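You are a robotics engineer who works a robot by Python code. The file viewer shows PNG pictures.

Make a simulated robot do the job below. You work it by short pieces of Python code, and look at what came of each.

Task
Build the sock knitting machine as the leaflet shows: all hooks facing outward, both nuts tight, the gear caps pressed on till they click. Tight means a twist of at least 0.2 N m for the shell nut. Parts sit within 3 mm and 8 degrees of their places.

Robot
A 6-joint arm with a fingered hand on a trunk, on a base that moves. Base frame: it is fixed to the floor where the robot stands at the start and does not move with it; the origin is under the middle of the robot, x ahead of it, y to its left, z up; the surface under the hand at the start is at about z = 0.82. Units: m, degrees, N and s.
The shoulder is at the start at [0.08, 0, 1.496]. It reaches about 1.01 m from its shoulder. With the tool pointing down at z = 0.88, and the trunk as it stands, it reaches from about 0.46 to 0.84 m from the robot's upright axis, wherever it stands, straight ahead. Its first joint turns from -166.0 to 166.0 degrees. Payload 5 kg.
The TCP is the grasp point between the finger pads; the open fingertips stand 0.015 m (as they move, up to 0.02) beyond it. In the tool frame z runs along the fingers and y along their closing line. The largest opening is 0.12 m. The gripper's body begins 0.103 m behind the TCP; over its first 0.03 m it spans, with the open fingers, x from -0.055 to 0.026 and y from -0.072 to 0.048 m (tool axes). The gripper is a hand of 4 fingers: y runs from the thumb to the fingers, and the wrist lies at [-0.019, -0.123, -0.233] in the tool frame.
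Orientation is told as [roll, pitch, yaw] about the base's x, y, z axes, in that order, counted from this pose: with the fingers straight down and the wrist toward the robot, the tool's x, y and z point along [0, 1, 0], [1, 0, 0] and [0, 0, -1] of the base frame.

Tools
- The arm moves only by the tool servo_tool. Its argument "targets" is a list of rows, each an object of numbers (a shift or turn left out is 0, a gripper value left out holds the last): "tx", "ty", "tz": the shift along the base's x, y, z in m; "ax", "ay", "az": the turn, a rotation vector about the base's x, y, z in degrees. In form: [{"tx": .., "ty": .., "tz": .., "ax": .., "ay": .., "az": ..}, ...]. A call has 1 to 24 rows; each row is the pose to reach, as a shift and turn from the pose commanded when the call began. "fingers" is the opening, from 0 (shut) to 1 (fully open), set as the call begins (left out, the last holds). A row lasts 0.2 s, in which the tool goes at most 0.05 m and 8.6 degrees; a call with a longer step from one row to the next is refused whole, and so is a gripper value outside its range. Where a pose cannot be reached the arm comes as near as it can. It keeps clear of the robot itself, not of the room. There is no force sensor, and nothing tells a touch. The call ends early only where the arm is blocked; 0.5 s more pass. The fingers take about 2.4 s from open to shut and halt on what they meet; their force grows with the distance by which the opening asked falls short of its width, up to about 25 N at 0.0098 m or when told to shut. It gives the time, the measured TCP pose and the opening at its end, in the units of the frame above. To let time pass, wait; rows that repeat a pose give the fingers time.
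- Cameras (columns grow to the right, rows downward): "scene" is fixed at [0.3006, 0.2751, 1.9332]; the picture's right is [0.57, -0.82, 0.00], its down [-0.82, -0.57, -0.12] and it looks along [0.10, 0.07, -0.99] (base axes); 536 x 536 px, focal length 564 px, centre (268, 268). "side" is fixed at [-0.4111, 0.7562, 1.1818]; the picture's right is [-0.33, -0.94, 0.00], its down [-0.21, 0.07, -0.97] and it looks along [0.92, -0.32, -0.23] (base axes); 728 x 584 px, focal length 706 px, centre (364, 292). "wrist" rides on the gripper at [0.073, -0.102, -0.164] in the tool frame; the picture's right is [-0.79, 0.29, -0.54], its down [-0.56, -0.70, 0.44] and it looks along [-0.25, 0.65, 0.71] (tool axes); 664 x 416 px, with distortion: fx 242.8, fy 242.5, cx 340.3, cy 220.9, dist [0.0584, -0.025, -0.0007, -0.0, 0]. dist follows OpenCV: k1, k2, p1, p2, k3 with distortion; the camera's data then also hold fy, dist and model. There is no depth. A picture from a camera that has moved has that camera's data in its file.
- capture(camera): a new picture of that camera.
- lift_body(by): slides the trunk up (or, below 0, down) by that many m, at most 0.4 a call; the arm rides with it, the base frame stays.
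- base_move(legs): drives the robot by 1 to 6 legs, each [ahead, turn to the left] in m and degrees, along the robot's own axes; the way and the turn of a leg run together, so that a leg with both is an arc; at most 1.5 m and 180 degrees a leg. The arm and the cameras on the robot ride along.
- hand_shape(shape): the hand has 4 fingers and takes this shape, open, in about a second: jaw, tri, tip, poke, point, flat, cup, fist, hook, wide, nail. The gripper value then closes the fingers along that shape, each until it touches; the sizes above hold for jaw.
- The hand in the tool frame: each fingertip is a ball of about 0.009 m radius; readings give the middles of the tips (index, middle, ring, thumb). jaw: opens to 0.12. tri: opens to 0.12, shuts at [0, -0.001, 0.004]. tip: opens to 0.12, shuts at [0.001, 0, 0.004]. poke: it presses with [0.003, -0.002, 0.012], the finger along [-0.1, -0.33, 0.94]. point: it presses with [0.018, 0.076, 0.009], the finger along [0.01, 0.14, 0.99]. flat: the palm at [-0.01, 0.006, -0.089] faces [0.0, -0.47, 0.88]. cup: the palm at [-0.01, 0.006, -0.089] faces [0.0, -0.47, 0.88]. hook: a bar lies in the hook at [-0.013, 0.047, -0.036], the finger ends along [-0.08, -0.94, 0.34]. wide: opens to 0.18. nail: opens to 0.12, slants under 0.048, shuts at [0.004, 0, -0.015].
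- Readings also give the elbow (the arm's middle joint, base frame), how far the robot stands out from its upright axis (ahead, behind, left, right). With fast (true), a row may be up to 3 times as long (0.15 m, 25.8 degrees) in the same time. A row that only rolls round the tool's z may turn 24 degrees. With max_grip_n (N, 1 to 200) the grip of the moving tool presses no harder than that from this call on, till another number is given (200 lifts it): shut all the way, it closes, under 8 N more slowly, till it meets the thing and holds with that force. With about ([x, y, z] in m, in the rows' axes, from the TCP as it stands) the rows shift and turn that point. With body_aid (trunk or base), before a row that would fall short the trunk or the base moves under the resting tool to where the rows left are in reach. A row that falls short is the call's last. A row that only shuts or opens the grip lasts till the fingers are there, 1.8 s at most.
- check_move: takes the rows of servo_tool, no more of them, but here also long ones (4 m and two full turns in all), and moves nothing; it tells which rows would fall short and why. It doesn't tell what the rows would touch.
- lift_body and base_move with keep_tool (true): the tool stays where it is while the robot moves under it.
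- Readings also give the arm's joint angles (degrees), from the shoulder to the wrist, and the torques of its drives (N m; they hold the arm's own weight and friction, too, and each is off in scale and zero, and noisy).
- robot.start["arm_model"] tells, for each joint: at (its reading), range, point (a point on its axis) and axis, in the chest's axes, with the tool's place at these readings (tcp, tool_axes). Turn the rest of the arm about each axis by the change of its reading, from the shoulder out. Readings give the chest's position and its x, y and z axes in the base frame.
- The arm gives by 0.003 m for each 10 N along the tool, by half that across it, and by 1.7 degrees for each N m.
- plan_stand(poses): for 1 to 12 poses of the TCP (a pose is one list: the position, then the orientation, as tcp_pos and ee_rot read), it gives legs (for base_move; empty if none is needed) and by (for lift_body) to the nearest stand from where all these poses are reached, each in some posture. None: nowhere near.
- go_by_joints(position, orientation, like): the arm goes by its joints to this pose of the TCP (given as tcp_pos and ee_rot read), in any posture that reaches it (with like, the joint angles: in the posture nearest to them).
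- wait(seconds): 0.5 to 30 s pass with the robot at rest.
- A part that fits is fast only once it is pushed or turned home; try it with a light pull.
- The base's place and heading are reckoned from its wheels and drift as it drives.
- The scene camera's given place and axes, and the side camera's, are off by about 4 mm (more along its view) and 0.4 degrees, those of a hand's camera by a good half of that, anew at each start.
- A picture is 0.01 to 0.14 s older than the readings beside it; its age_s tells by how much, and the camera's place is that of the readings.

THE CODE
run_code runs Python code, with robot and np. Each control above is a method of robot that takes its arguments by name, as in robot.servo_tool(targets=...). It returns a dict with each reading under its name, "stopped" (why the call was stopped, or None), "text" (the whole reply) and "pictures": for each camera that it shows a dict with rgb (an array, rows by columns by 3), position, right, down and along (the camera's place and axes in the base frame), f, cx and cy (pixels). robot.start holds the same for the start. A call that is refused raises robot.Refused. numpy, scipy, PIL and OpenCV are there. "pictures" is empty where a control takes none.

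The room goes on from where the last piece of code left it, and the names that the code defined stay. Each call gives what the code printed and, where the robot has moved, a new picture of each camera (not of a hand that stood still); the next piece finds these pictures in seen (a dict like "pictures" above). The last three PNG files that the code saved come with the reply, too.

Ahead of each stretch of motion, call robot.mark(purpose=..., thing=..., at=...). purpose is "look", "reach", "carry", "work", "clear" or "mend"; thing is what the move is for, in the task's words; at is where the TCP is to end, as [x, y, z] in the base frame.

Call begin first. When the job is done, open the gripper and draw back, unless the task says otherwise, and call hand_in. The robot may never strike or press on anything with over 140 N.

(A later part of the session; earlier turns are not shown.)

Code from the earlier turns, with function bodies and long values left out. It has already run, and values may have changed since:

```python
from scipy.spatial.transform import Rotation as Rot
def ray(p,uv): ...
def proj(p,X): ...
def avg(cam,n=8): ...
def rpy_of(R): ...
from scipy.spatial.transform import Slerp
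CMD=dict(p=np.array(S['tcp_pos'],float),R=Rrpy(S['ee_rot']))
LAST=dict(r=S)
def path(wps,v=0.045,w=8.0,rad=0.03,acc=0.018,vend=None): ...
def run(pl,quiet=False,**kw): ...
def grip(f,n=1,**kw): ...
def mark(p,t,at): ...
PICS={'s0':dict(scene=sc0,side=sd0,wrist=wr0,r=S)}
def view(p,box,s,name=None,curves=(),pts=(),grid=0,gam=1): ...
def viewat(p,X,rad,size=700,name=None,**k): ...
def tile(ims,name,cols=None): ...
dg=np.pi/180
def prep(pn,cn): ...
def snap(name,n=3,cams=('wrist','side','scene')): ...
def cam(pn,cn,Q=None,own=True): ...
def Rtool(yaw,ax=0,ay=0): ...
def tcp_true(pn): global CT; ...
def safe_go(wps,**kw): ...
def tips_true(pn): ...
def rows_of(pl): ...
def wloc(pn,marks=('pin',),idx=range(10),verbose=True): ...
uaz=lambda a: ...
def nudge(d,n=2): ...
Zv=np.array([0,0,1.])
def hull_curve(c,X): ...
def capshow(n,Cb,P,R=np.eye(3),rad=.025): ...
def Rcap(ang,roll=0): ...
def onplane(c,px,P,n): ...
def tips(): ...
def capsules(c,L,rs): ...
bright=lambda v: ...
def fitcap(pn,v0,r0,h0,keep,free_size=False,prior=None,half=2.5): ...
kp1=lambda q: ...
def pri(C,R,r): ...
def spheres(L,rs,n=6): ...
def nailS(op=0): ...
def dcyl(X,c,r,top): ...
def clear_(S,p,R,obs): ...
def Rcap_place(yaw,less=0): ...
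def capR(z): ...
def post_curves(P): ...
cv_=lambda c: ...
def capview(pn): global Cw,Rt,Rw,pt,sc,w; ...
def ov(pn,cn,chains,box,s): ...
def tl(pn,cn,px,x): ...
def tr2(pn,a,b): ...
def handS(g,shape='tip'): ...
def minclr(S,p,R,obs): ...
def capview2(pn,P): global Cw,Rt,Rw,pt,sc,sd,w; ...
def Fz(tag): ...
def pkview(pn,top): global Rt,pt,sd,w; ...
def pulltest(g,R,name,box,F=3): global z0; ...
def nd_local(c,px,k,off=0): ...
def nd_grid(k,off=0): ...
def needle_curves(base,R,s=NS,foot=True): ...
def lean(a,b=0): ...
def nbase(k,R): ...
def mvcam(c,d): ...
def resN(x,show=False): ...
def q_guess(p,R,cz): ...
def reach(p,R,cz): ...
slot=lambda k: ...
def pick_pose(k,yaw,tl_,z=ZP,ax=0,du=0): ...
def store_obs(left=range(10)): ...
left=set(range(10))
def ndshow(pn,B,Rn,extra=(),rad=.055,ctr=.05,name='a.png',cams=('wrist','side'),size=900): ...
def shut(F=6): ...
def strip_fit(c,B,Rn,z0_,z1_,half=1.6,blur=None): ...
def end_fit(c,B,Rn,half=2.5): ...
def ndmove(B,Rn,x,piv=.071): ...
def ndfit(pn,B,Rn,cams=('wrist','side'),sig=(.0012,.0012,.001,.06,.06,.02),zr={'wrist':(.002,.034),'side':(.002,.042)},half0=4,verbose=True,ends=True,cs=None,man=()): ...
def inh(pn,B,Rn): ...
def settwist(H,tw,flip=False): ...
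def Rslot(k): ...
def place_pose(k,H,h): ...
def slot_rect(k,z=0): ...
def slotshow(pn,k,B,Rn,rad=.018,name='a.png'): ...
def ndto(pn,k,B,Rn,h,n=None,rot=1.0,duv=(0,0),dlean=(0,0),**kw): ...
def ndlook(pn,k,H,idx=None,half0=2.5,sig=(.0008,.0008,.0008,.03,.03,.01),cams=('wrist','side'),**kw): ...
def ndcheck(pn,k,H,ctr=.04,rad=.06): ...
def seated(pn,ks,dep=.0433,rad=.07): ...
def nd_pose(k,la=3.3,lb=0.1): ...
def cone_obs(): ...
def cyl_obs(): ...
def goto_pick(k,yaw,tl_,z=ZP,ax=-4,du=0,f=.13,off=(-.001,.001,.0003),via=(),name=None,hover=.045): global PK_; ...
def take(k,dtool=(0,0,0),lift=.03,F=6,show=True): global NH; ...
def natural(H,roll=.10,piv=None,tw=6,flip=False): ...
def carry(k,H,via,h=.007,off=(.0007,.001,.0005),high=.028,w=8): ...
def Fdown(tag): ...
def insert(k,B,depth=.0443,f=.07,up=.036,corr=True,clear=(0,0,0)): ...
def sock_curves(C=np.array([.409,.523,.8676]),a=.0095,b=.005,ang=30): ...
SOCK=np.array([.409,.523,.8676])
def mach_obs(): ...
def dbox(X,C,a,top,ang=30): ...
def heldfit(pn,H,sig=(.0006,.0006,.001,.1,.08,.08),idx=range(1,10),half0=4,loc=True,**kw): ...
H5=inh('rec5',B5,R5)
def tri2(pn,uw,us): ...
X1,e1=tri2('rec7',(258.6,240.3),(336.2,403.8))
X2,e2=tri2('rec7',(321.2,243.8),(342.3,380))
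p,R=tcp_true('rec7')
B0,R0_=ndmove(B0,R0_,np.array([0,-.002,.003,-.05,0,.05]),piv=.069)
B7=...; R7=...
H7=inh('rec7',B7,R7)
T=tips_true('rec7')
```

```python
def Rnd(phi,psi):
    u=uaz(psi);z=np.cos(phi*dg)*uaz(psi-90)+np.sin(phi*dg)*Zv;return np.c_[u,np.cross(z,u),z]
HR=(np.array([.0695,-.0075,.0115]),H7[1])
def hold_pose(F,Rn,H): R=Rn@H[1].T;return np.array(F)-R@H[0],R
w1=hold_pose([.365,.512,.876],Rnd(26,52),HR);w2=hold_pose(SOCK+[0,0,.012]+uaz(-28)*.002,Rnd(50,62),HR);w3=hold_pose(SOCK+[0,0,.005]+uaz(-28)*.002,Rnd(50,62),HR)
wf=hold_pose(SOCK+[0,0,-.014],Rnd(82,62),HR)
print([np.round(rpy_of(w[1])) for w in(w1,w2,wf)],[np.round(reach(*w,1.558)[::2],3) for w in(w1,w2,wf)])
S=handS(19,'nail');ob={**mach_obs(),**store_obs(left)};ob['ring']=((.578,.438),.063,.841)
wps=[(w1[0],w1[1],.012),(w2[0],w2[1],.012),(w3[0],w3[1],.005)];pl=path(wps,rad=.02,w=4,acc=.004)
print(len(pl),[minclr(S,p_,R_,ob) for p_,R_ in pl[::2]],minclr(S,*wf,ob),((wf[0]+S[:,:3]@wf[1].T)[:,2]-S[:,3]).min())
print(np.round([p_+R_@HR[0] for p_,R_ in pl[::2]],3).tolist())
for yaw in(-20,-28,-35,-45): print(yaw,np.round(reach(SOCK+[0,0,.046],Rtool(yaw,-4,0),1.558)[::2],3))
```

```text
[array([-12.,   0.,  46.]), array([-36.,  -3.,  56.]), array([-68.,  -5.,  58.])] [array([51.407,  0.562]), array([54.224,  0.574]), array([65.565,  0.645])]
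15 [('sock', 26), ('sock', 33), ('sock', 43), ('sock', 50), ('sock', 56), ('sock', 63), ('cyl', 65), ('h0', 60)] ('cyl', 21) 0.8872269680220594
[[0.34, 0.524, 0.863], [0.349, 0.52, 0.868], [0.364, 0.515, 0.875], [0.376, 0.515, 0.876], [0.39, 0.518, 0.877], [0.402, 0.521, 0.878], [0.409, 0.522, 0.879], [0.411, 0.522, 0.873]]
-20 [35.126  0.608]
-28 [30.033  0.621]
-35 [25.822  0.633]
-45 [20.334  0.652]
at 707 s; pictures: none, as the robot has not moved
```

```python
mark('mend','needle',w3[0])
safe_go(wps,rad=.02,w=4,acc=.004);tips()
B8,R8,H8=heldfit('rec8',HR,sig=(.0015,.002,.003,.06,.05,.05))
print('foot-socket',np.round((B8-SOCK)*1e3,1))
```

```text
t 709.8 tcp [0.4549, 0.4986, 0.9228] [-35.8, -2.6, 55.6] err mm [ 0.  -0.2 -0.1] deg [ 0.04  0.01 -0.54] w 0.0001 stop None
   q [-23.7, -0.4, 0.0, 91.4, -24.9, -44.2, -15.7] tq [-0.61, 11.68, 1.42, 10.95, -0.61, 1.34, 0.27] chest [-0.079, 0.1869, 1.5578]
t 709.8 gap 18.7 w 0.0001 [[4.7, 7.9, -14.7], [3.9, -10.8, -15.6]]
fit [ 0.  -0.3 -1.5] [-4.5 -0.5 -0. ] [('w', 6, -0.4), ('w', 14, 0.3), ('w', 22, 0.6), ('w', 30, 0.1), ('w', 38, -0.2), ('s', 6, -0.2), ('s', 14, 0.1), ('s', 22, -0.5), ('s', 30, -0.5), ('s', 38, 0.1)] [('w', -0.3), ('s', 0.6)]
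foot [0.4141 0.5202 0.8682] axis [ 0.506 -0.286  0.814] u [0.482 0.876 0.008]
in hand: foot [69.4 -6.7 17.5] axis [-0.944  0.087 -0.319] hook [ 0.1    0.995 -0.026]
foot-socket [ 5.1 -2.8  0.6]
at 710 s; pictures: scene, wrist, side, a.png
```

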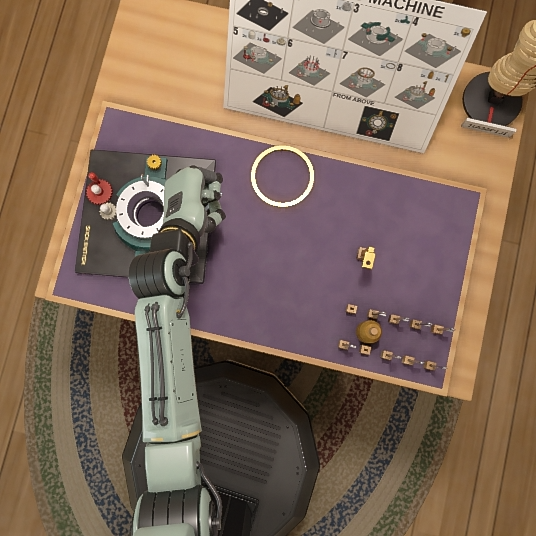

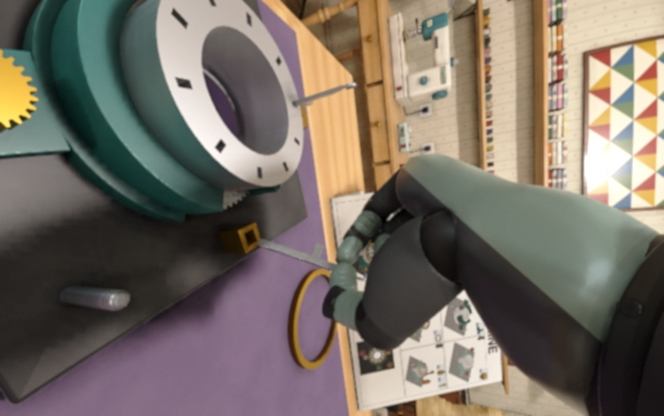

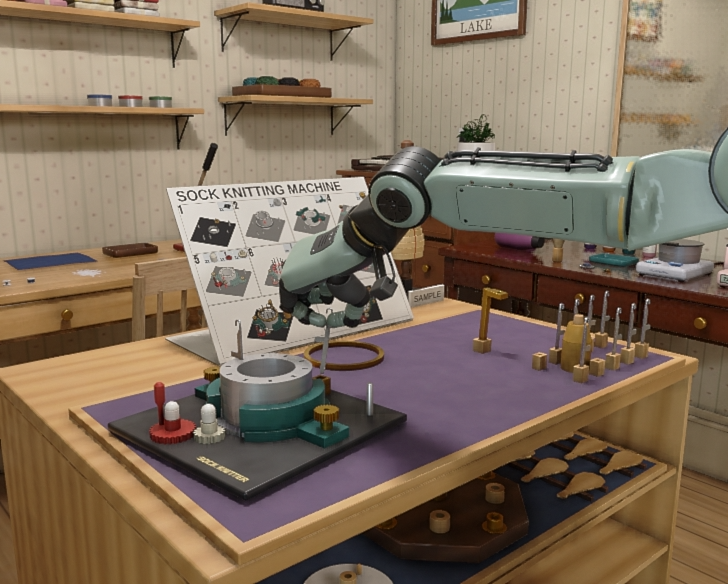

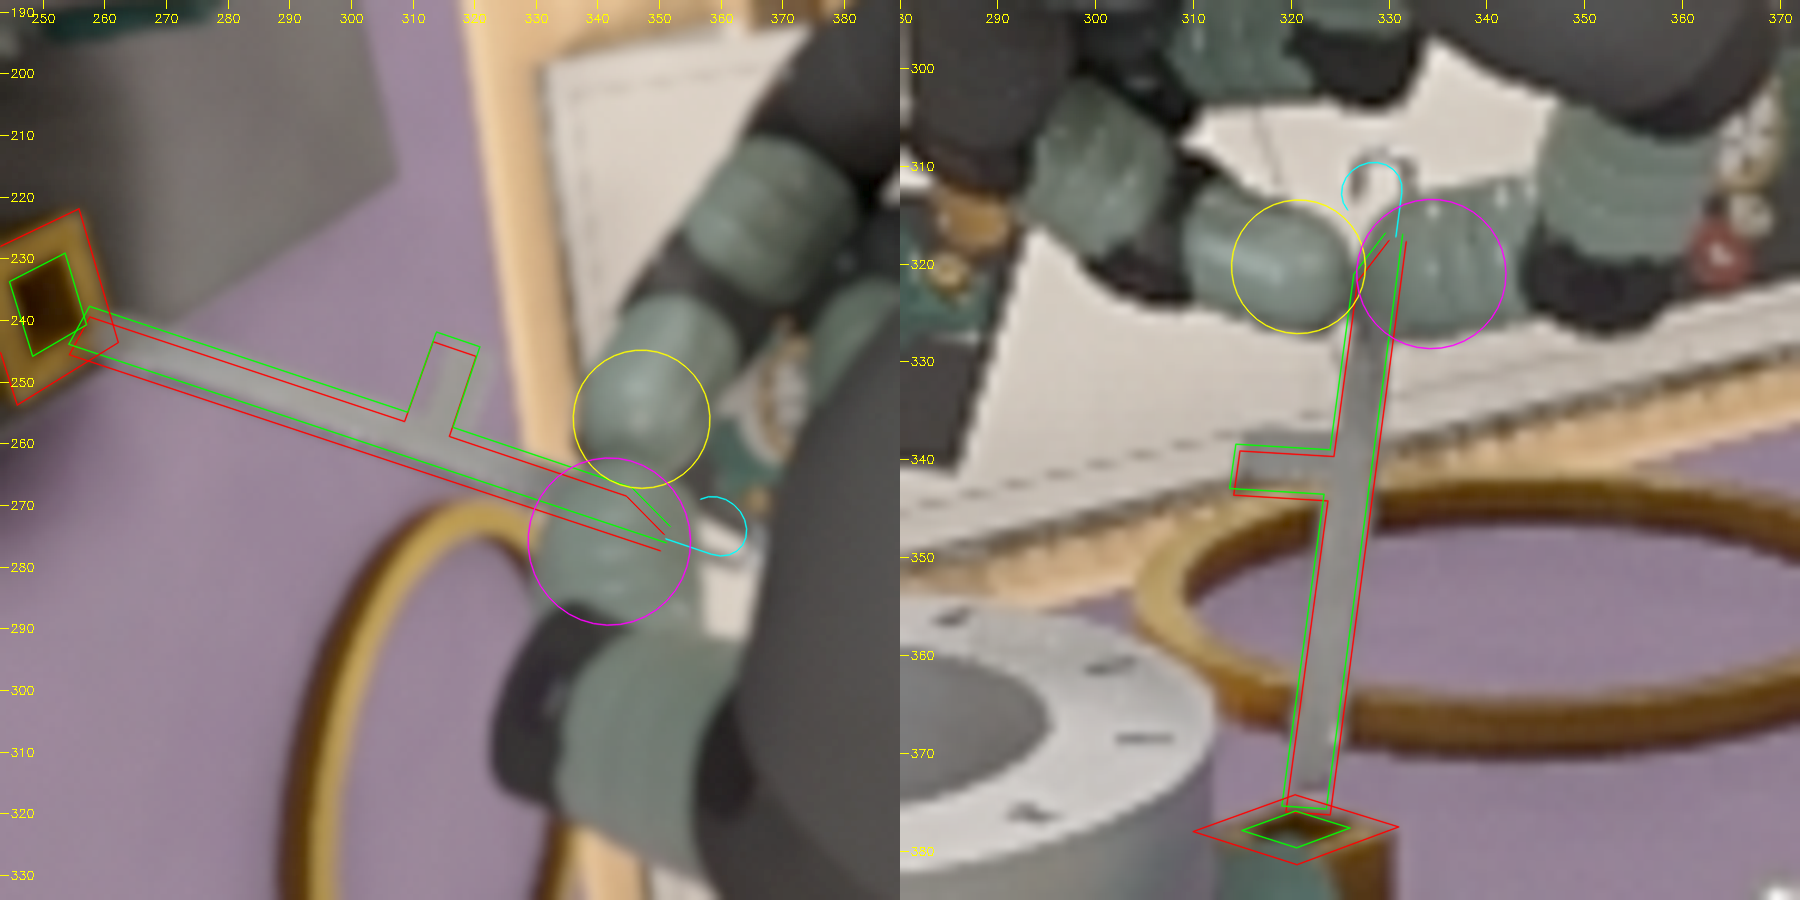

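```python
p,R=tcp_true('rec8');Bq,Rq=p+R@H7[0],R@H7[1];print('as before',np.round((Bq-SOCK)*1e3,1))
tile([view(PICS[pn]['wrist'],(240,215,375,305),6.5,gam=.8,grid=10,curves=[proj(cam(pn,'wrist'),c) for c in needle_curves(*a)] if a else ()) for pn,a in(('rec7',None),('rec8',None),('rec8',(Bq,Rq)))]+[view(cam('rec8','side'),(280,300,390,385),7,gam=.8,grid=10,curves=needle_curves(Bq,Rq))],'a.png',2)
```

```text
as before [ 3.5 -1.8  4.6]
at 710 s; pictures: a.png
```

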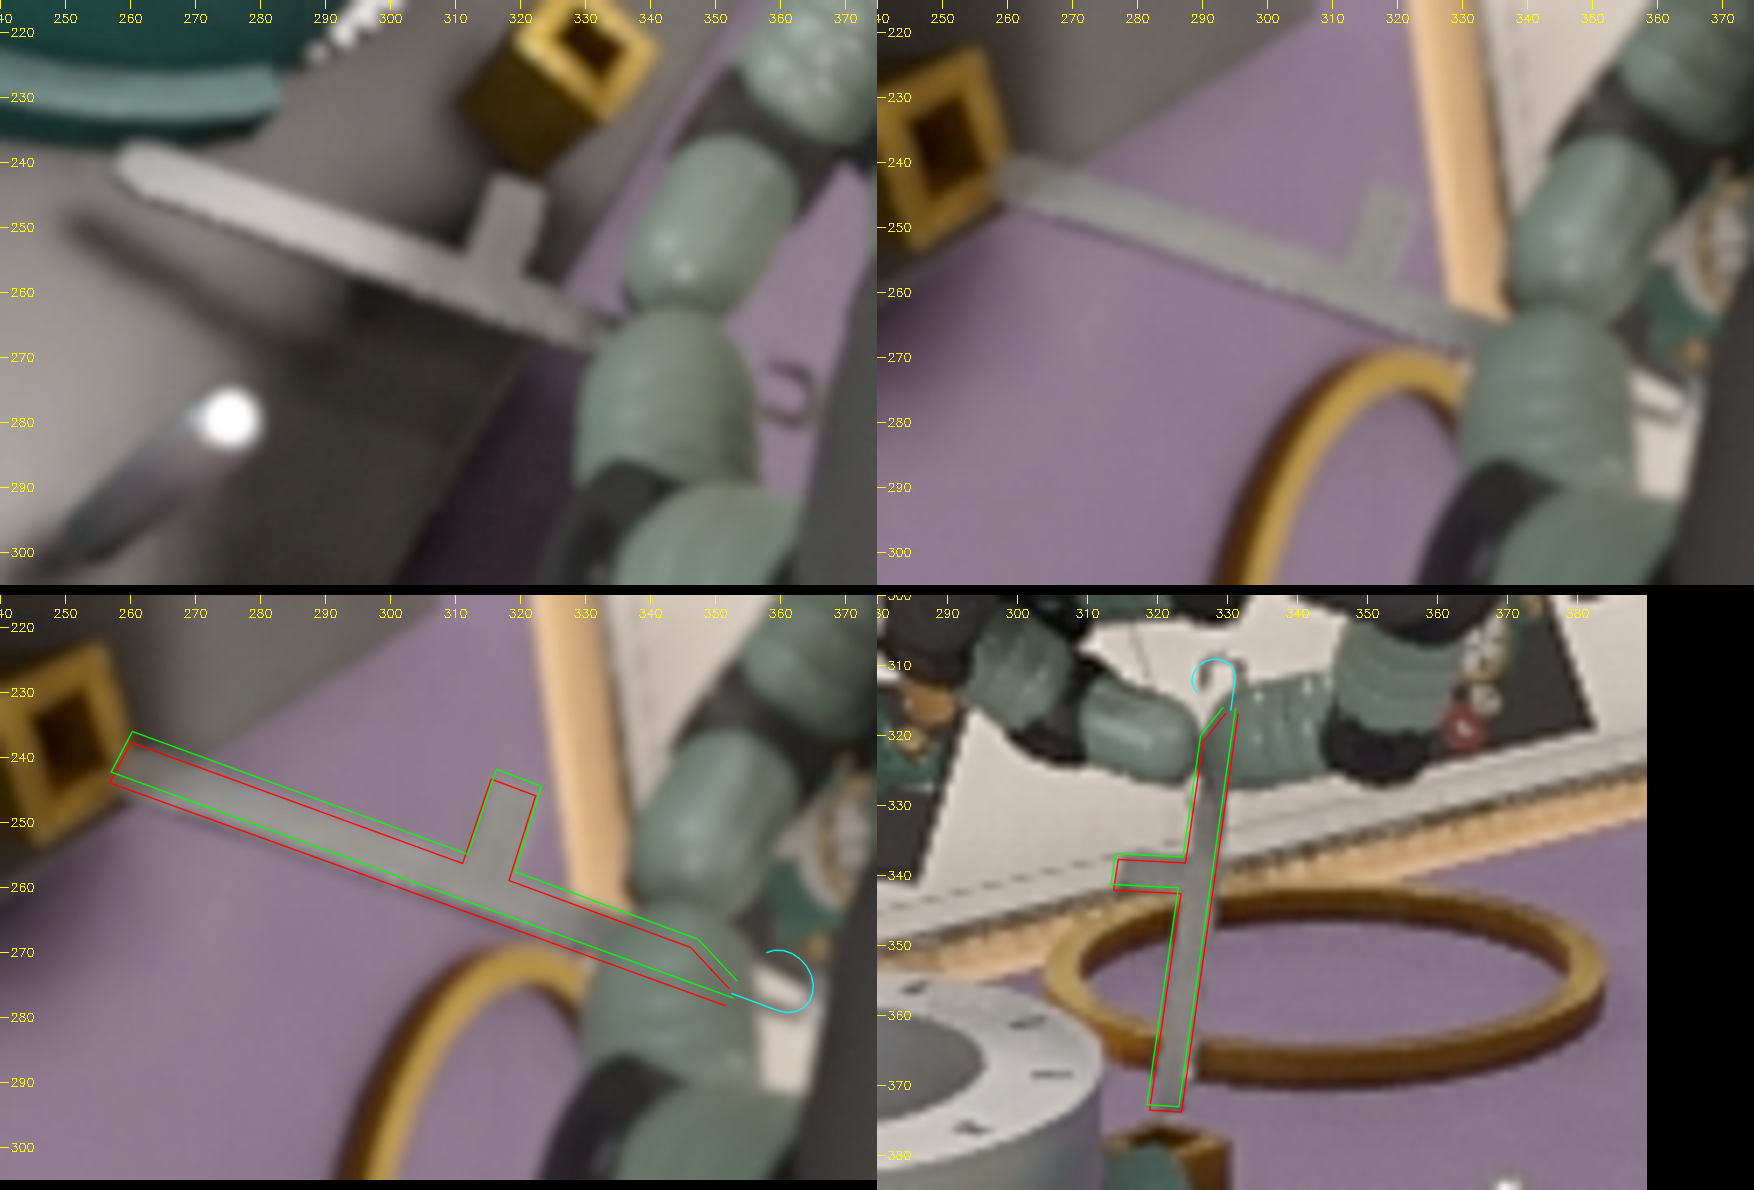

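```python
B8,R8=ndfit('rec8',Bq,Rq,sig=(.001,.0015,.002,.05,.04,.05),zr={'wrist':(.002,.042),'side':(.002,.042)},half0=3,ends=False,man=[('side',(.016,0,.0465),(314.4,340.6)),('wrist',(.016,.0005,.0465),(320.3,244.6)),('wrist',(0,.0005,0),(258.3,242)),('wrist',(.0024,0,.0917),(364.5,276))])
H8=inh('rec8',B8,R8);print('foot-socket',np.round((B8-SOCK)*1e3,1),'incl',np.degrees(np.arcsin(R8[2,2])))
tile([viewat(cam('rec8',cn),SOCK+[0,0,.01],.025,900,gam=.7,grid=5,curves=needle_curves(B8,R8)[:2]+sock_curves()) for cn in('wrist','side')],'a.png')
```

```text
fit [ 0.3 -1.4  0.1] [-0.9  0.7 -0.2] [('w', 6, -0.7), ('w', 14, 0.3), ('w', 22, 0.5), ('w', 30, -0.0), ('w', 38, 0.6), ('s', 6, 0.3), ('s', 14, 0.3), ('s', 22, -0.8), ('s', 30, -0.0), ('s', 38, -0.3)] []
in hand: foot [67.7 -7.  15.6] axis [-0.96   0.112 -0.259] hook [ 0.12   0.993 -0.017]
foot-socket [ 5.  -3.3  3.1] incl 50.811718456526734
at 710 s; pictures: a.png
```

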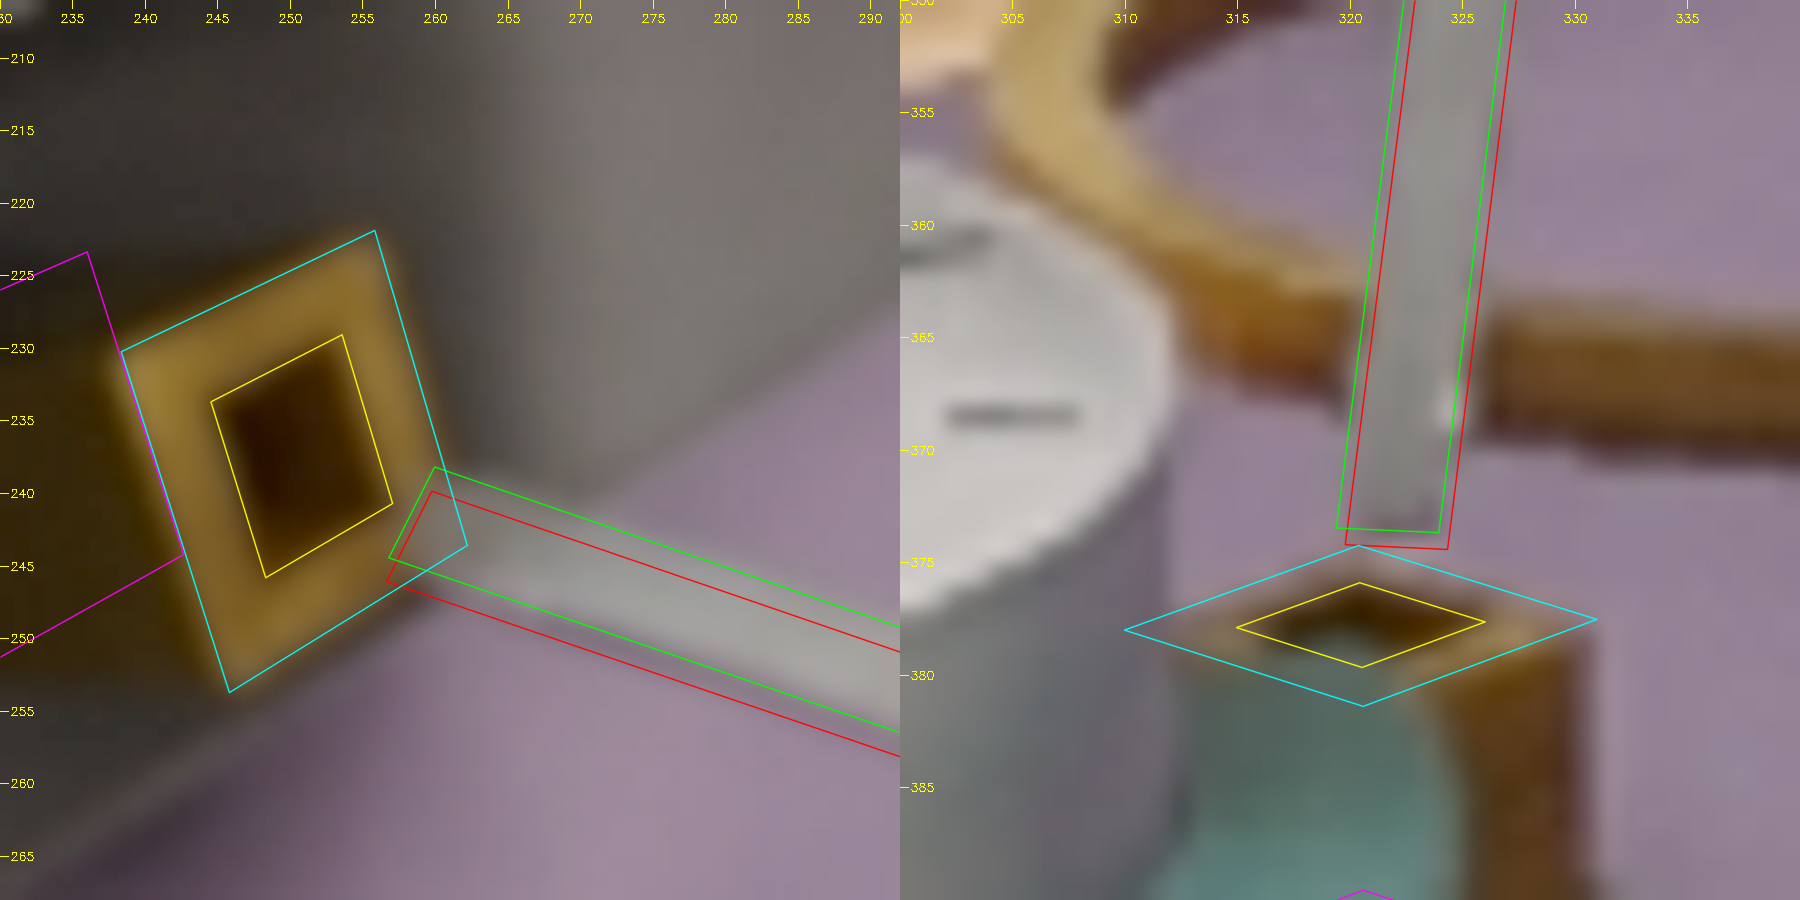

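```python
def held_to(pn,B,Rn,goals,**kw):
    """goals: list of (foot, needle axes); the needle was seen at (B,Rn) in picture pn"""
    p0,R0c=PICS[pn]['cmd'];pt_,_=tcp_true(pn);w=[]
    for g in goals:
        dR=g[1]@Rn.T;w.append((p0+(np.array(g[0])+dR@(pt_-B))-pt_,dR@R0c))
    return w
def foot_path(F0,R0_,F1,R1,n):
    sl=Slerp([0,1],Rot.from_matrix([R0_,R1]));return [(F0+(F1-F0)*s,sl(s).as_matrix()) for s in np.arange(1,n+1)/n]
e=uaz(-28);G1=(SOCK+[0,0,.002]+e*.0007,Rnd(58,62));G2=(SOCK+[0,0,-.004]-e*.0008,Rnd(66,62))
pl=held_to('rec8',B8,R8,foot_path(B8,R8,*G1,3)+foot_path(*G1,*G2,3))
mark('mend','needle',pl[-1][0]);run(pl);print(Fdown('in'))
snap('rec9',3,('wrist','side'));wloc('rec9',(),idx=range(1,10),verbose=False);p,R=tcp_true('rec9');B9,R9=p+R@H8[0],R@H8[1];print(np.round((B9-SOCK)*1e3,1))
ndshow('rec9',B9,R9,rad=.06,ctr=.04,extra=sock_curves())
```

```text
t 711.4 tcp [0.4357, 0.508, 0.9241] [-50.8, -4.5, 56.9] err mm [ 0.2 -1.3 -1.9] deg [ 0.04  0.13 -0.44] w 0.0001 stop None
   q [-33.6, -2.6, 0.0, 86.8, -55.1, -42.1, 6.3] tq [-0.26, 11.85, 0.67, 11.08, -1.02, 0.78, 0.17] chest [-0.0793, 0.187, 1.5578]
in t 711.4 yaw 57 F [0.  1.6 2.6] Tz 0.28 w 0.0001 [[4.7, 7.9, -14.7], [3.9, -10.8, -15.6]] err [ 0.9 -1.1  1.8]
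1.5208277557561474
[-1.9 -1.4 -5.8]
at 711 s; pictures: scene, wrist, side, a.png
```

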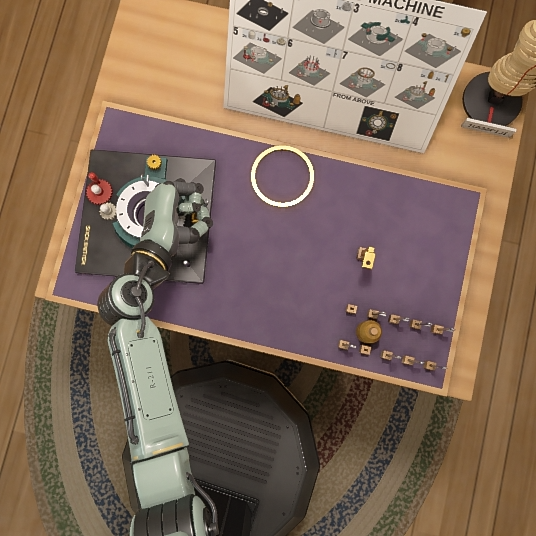

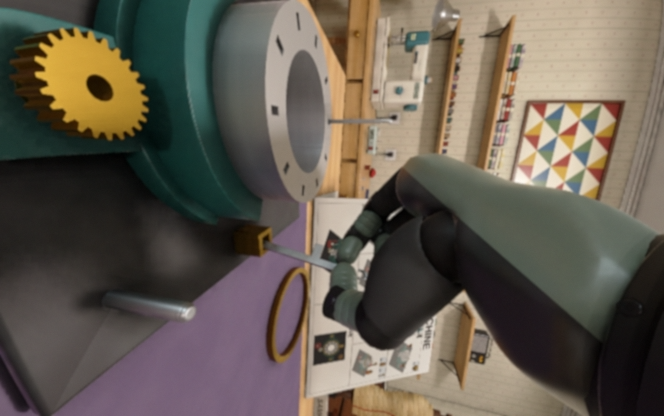

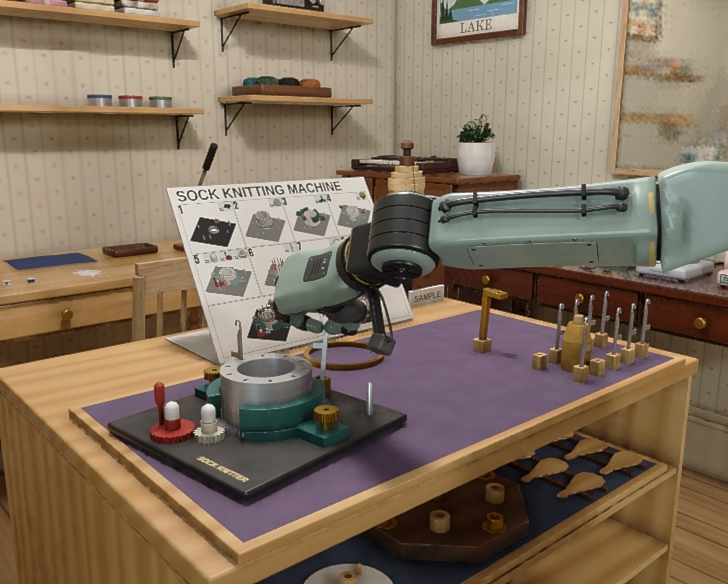

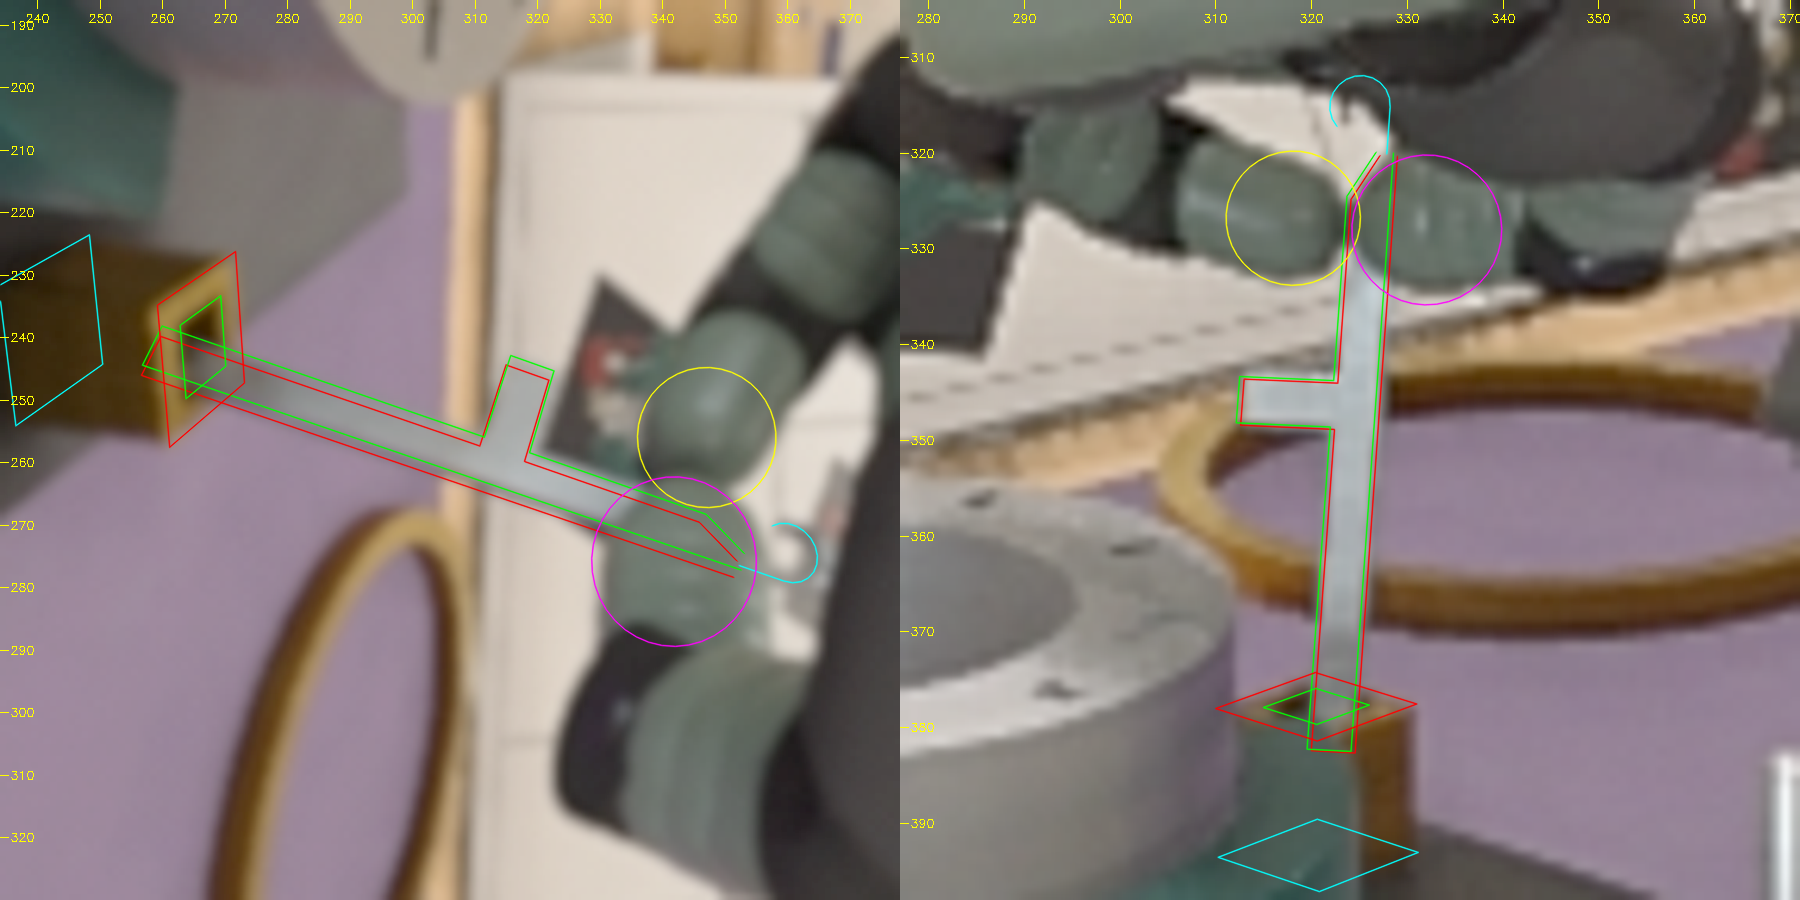

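```python
G3=(SOCK+[0,0,-.011]-e*.0012,Rnd(76,62));G4=(SOCK+[0,0,-.0185]-e*.0014,Rnd(83,62))
pl=held_to('rec9',B9,R9,foot_path(B9,R9,*G3,3)+foot_path(*G3,*G4,3))
print([minclr(S,p_,R_,ob) for p_,R_ in pl],((pl[-1][0]+S[:,:3]@pl[-1][1].T)[:,2]-S[:,3]).min(),clear_(S,*pl[-1],mach_obs()))
print(robot.check_move(targets=rows_of(pl))['text'][:200])
mark('mend','needle',pl[-1][0]);run(pl);print(Fdown('in'))
snap('rec10',3,('wrist','side'));prep('rec10','wrist');p,R=tcp_true('rec10');B9,R9=p+R@H8[0],R@H8[1];print(np.round((B9-SOCK)*1e3,1))
ndshow('rec10',B9,R9,rad=.06,ctr=.04,extra=sock_curves())
```

```text
[('s0', 35), ('cyl', 32), ('cyl', 28), ('cyl', 24), ('cyl', 20), ('cyl', 16)] 0.8819745861158231 {'cyl': 16, 'handle': 112, 's0': 26, 'h0': 28, 'shell': 34, 'pin': 44, 'sock': 44, 'nutN': 52, 'nutF': 80, 'capC': 106, 'capI': 79}
every row is in reach
fingertips at the last pose, as now bent (base frame): [[0.41, 0.534, 0.92], [0.364, 0.545, 0.954], [0.361, 0.541, 0.977], [0.399, 0.518, 0.921]]
t 712.8 tcp [0.4176, 0.5197, 0.9182] [-67.8, -6.0, 58.5] err mm [-0.9 -0.7 -1.4] deg [ 0.17  0.21 -0.36] w 0.0001 stop None
   q [-42.9, -0.1, 0.0, 72.5, -86.9, -49.4, 30.3] tq [-0.53, 12.25, 0.85, 10.2, -1.55, -0.48, 0.24] chest [-0.0791, 0.187, 1.5578]
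in t 712.8 yaw 58 F [-1.2  0.6  0.8] Tz 0.44 w 0.0001 [[4.7, 7.9, -14.7], [3.9, -10.8, -15.6]] err [ 1.4 -1.2  0.1]
-0.8823803227185119
[ -0.9   1.6 -17.3]
at 713 s; pictures: scene, wrist, side, a.png
```

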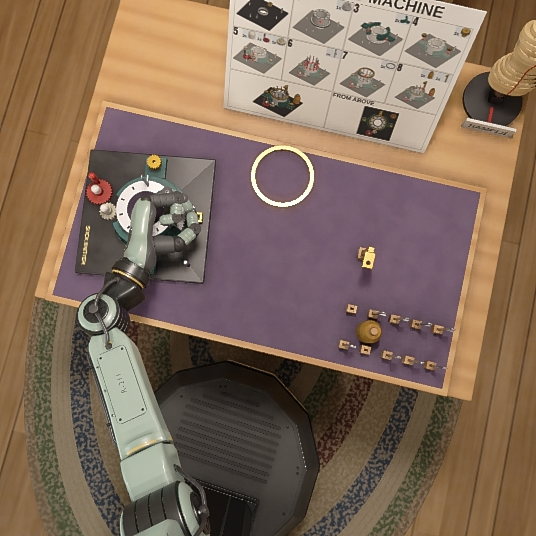

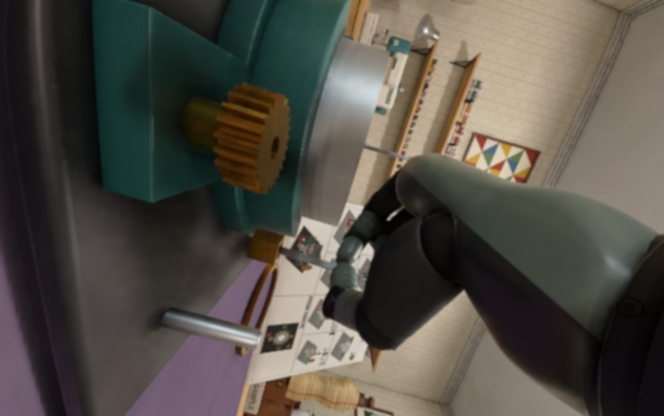

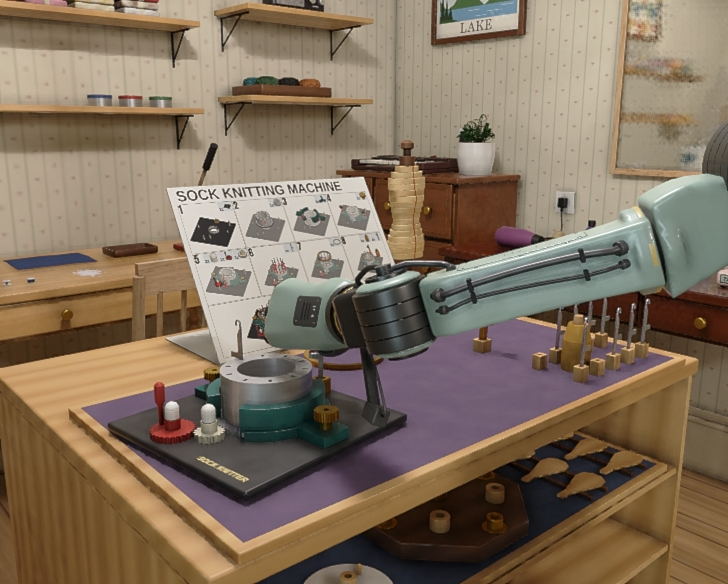

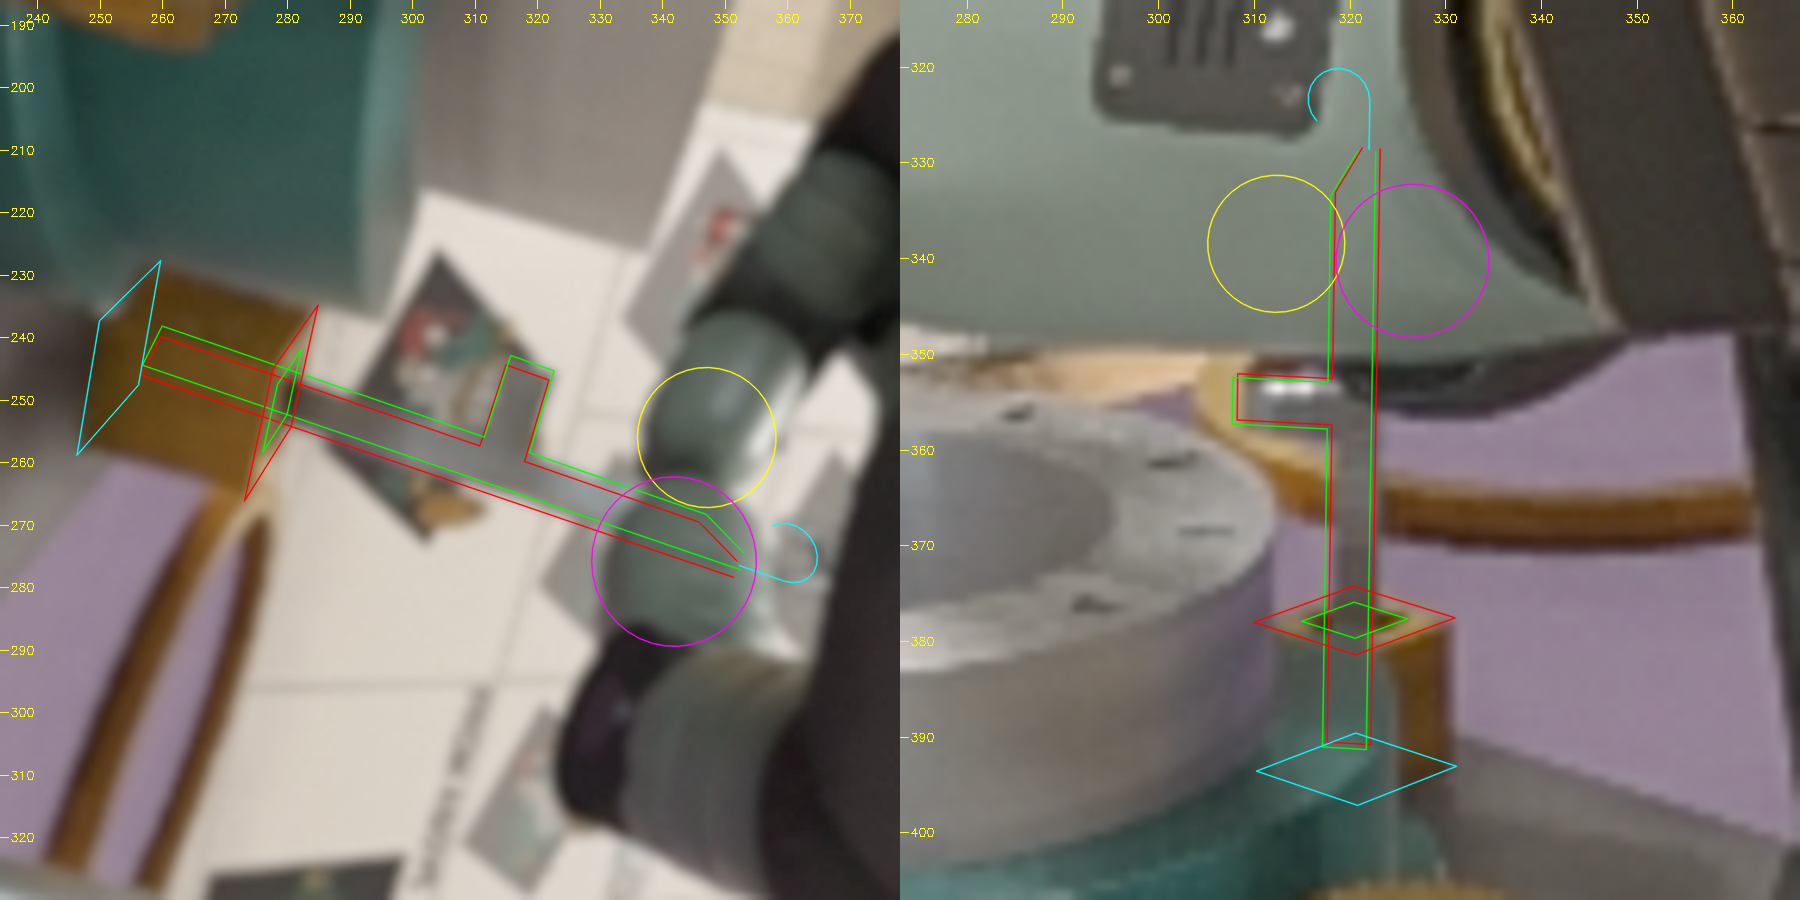

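```python
p0_,R0_=CMD['p'].copy(),CMD['R'].copy()
RG=Rtool(-30,-4,0);pG=SOCK+[.006,-.003,.125]
wps=[(p0_-R0_[:,2]*.010+[0,0,.004],R0_,.008),(p0_+[0.0,-.006,.062],Rtool(52,-2,-55)),(pG+[0,0,.005],Rtool(15,-4,-20)),(pG,RG)]
pl=path(wps,rad=.02);ob2=dict(ob);ob2['nd']=(SOCK[:2]+e[:2]*.012,.008,.940)
print(len(pl),[minclr(handS(19+24,'nail'),p_,R_,ob2) for p_,R_ in pl])
print(robot.check_move(targets=rows_of(pl[::2]))['text'][:100])
```

```text
18 [('nd', 15), ('nd', 16), ('nd', 15), ('nd', 34), ('nd', 43), ('nd', 47), ('nd', 51), ('nd', 54), ('nd', 58), ('nd', 61), ('nd', 62), ('nd', 62), ('nd', 62), ('nd', 61), ('nd', 61), ('nd', 60), ('nd', 59), ('nd', 59)]
every row is in reach
fingertips at the last pose, as now bent (base frame): [[0.424, 0.52, 1.006],
at 713 s; pictures: scene, wrist, side
```

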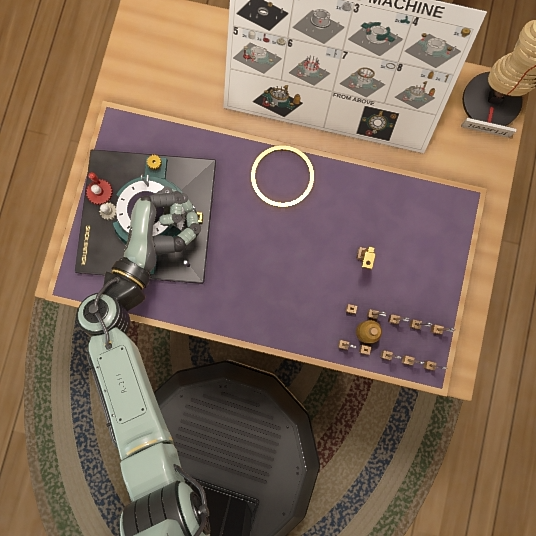

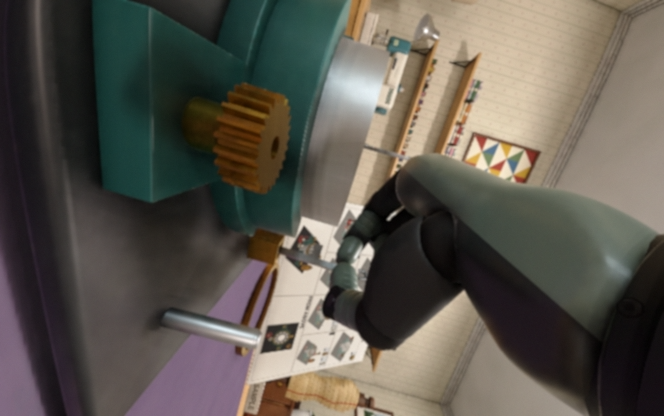

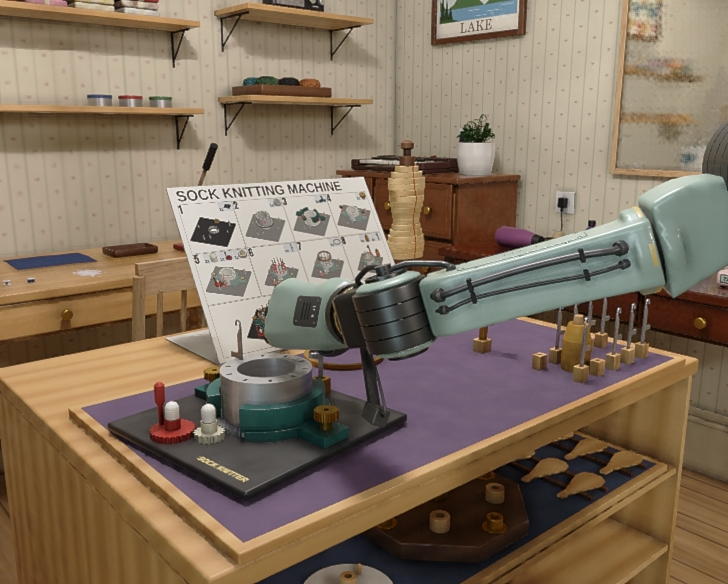

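```python
wps=[wps[0],wps[1],(pG+[0,0,-.005],Rtool(10,-4,-15))]
mark('mend','needle',wps[-1][0]);grip(.2,1,quiet=True);tips()
safe_go(wps,rad=.02)
LAST['r']=robot.hand_shape(shape='tip')
snap('rec11',4);PICS['rec11']['side']=avg('side',3);wloc('rec11',(),idx=range(1,10))
Bs,Rs=SOCK+[0,0,-.021]-e*.003,Rnd(76,62)
ndshow('rec11',Bs,Rs,rad=.06,ctr=.05,extra=sock_curves())
```

```text
t 714.4 gap 44.8 w 0.0237 [[3.9, 22.8, -14.1], [2.1, -21.9, -16.9]]
t 717.5 tcp [0.415, 0.5194, 0.9872] [-15.1, -3.7, 10.2] err mm [ 0.  -0.6 -0.4] deg [-0.12  0.24 -0.33] w 0.0237 stop None
   q [-32.4, 7.0, 0.0, 97.9, -35.6, -80.3, 33.3] tq [-0.17, 14.62, 1.24, 11.13, -1.32, 0.88, 0.2] chest [-0.0789, 0.1872, 1.5578]
1:(0.06,0.04 q0.05) 2:(-0.01,-0.02 q0.04) 3:(0.11,0.09 q0.04) 4:(0.10,-0.00 q0.03) 5:(0.03,0.03 q0.04) 6:(0.15,0.04 q0.12) 7:(-0.11,0.06 q0.05) 8:(0.14,-0.34 q0.04) 9:(-0.07,0.02 q0.05) [] 
true-read [-1.46 -0.73  0.5 ] true-cmd [-0.66 -1.23 -0.6 ]
at 719 s; pictures: scene, wrist, side, a.png
```

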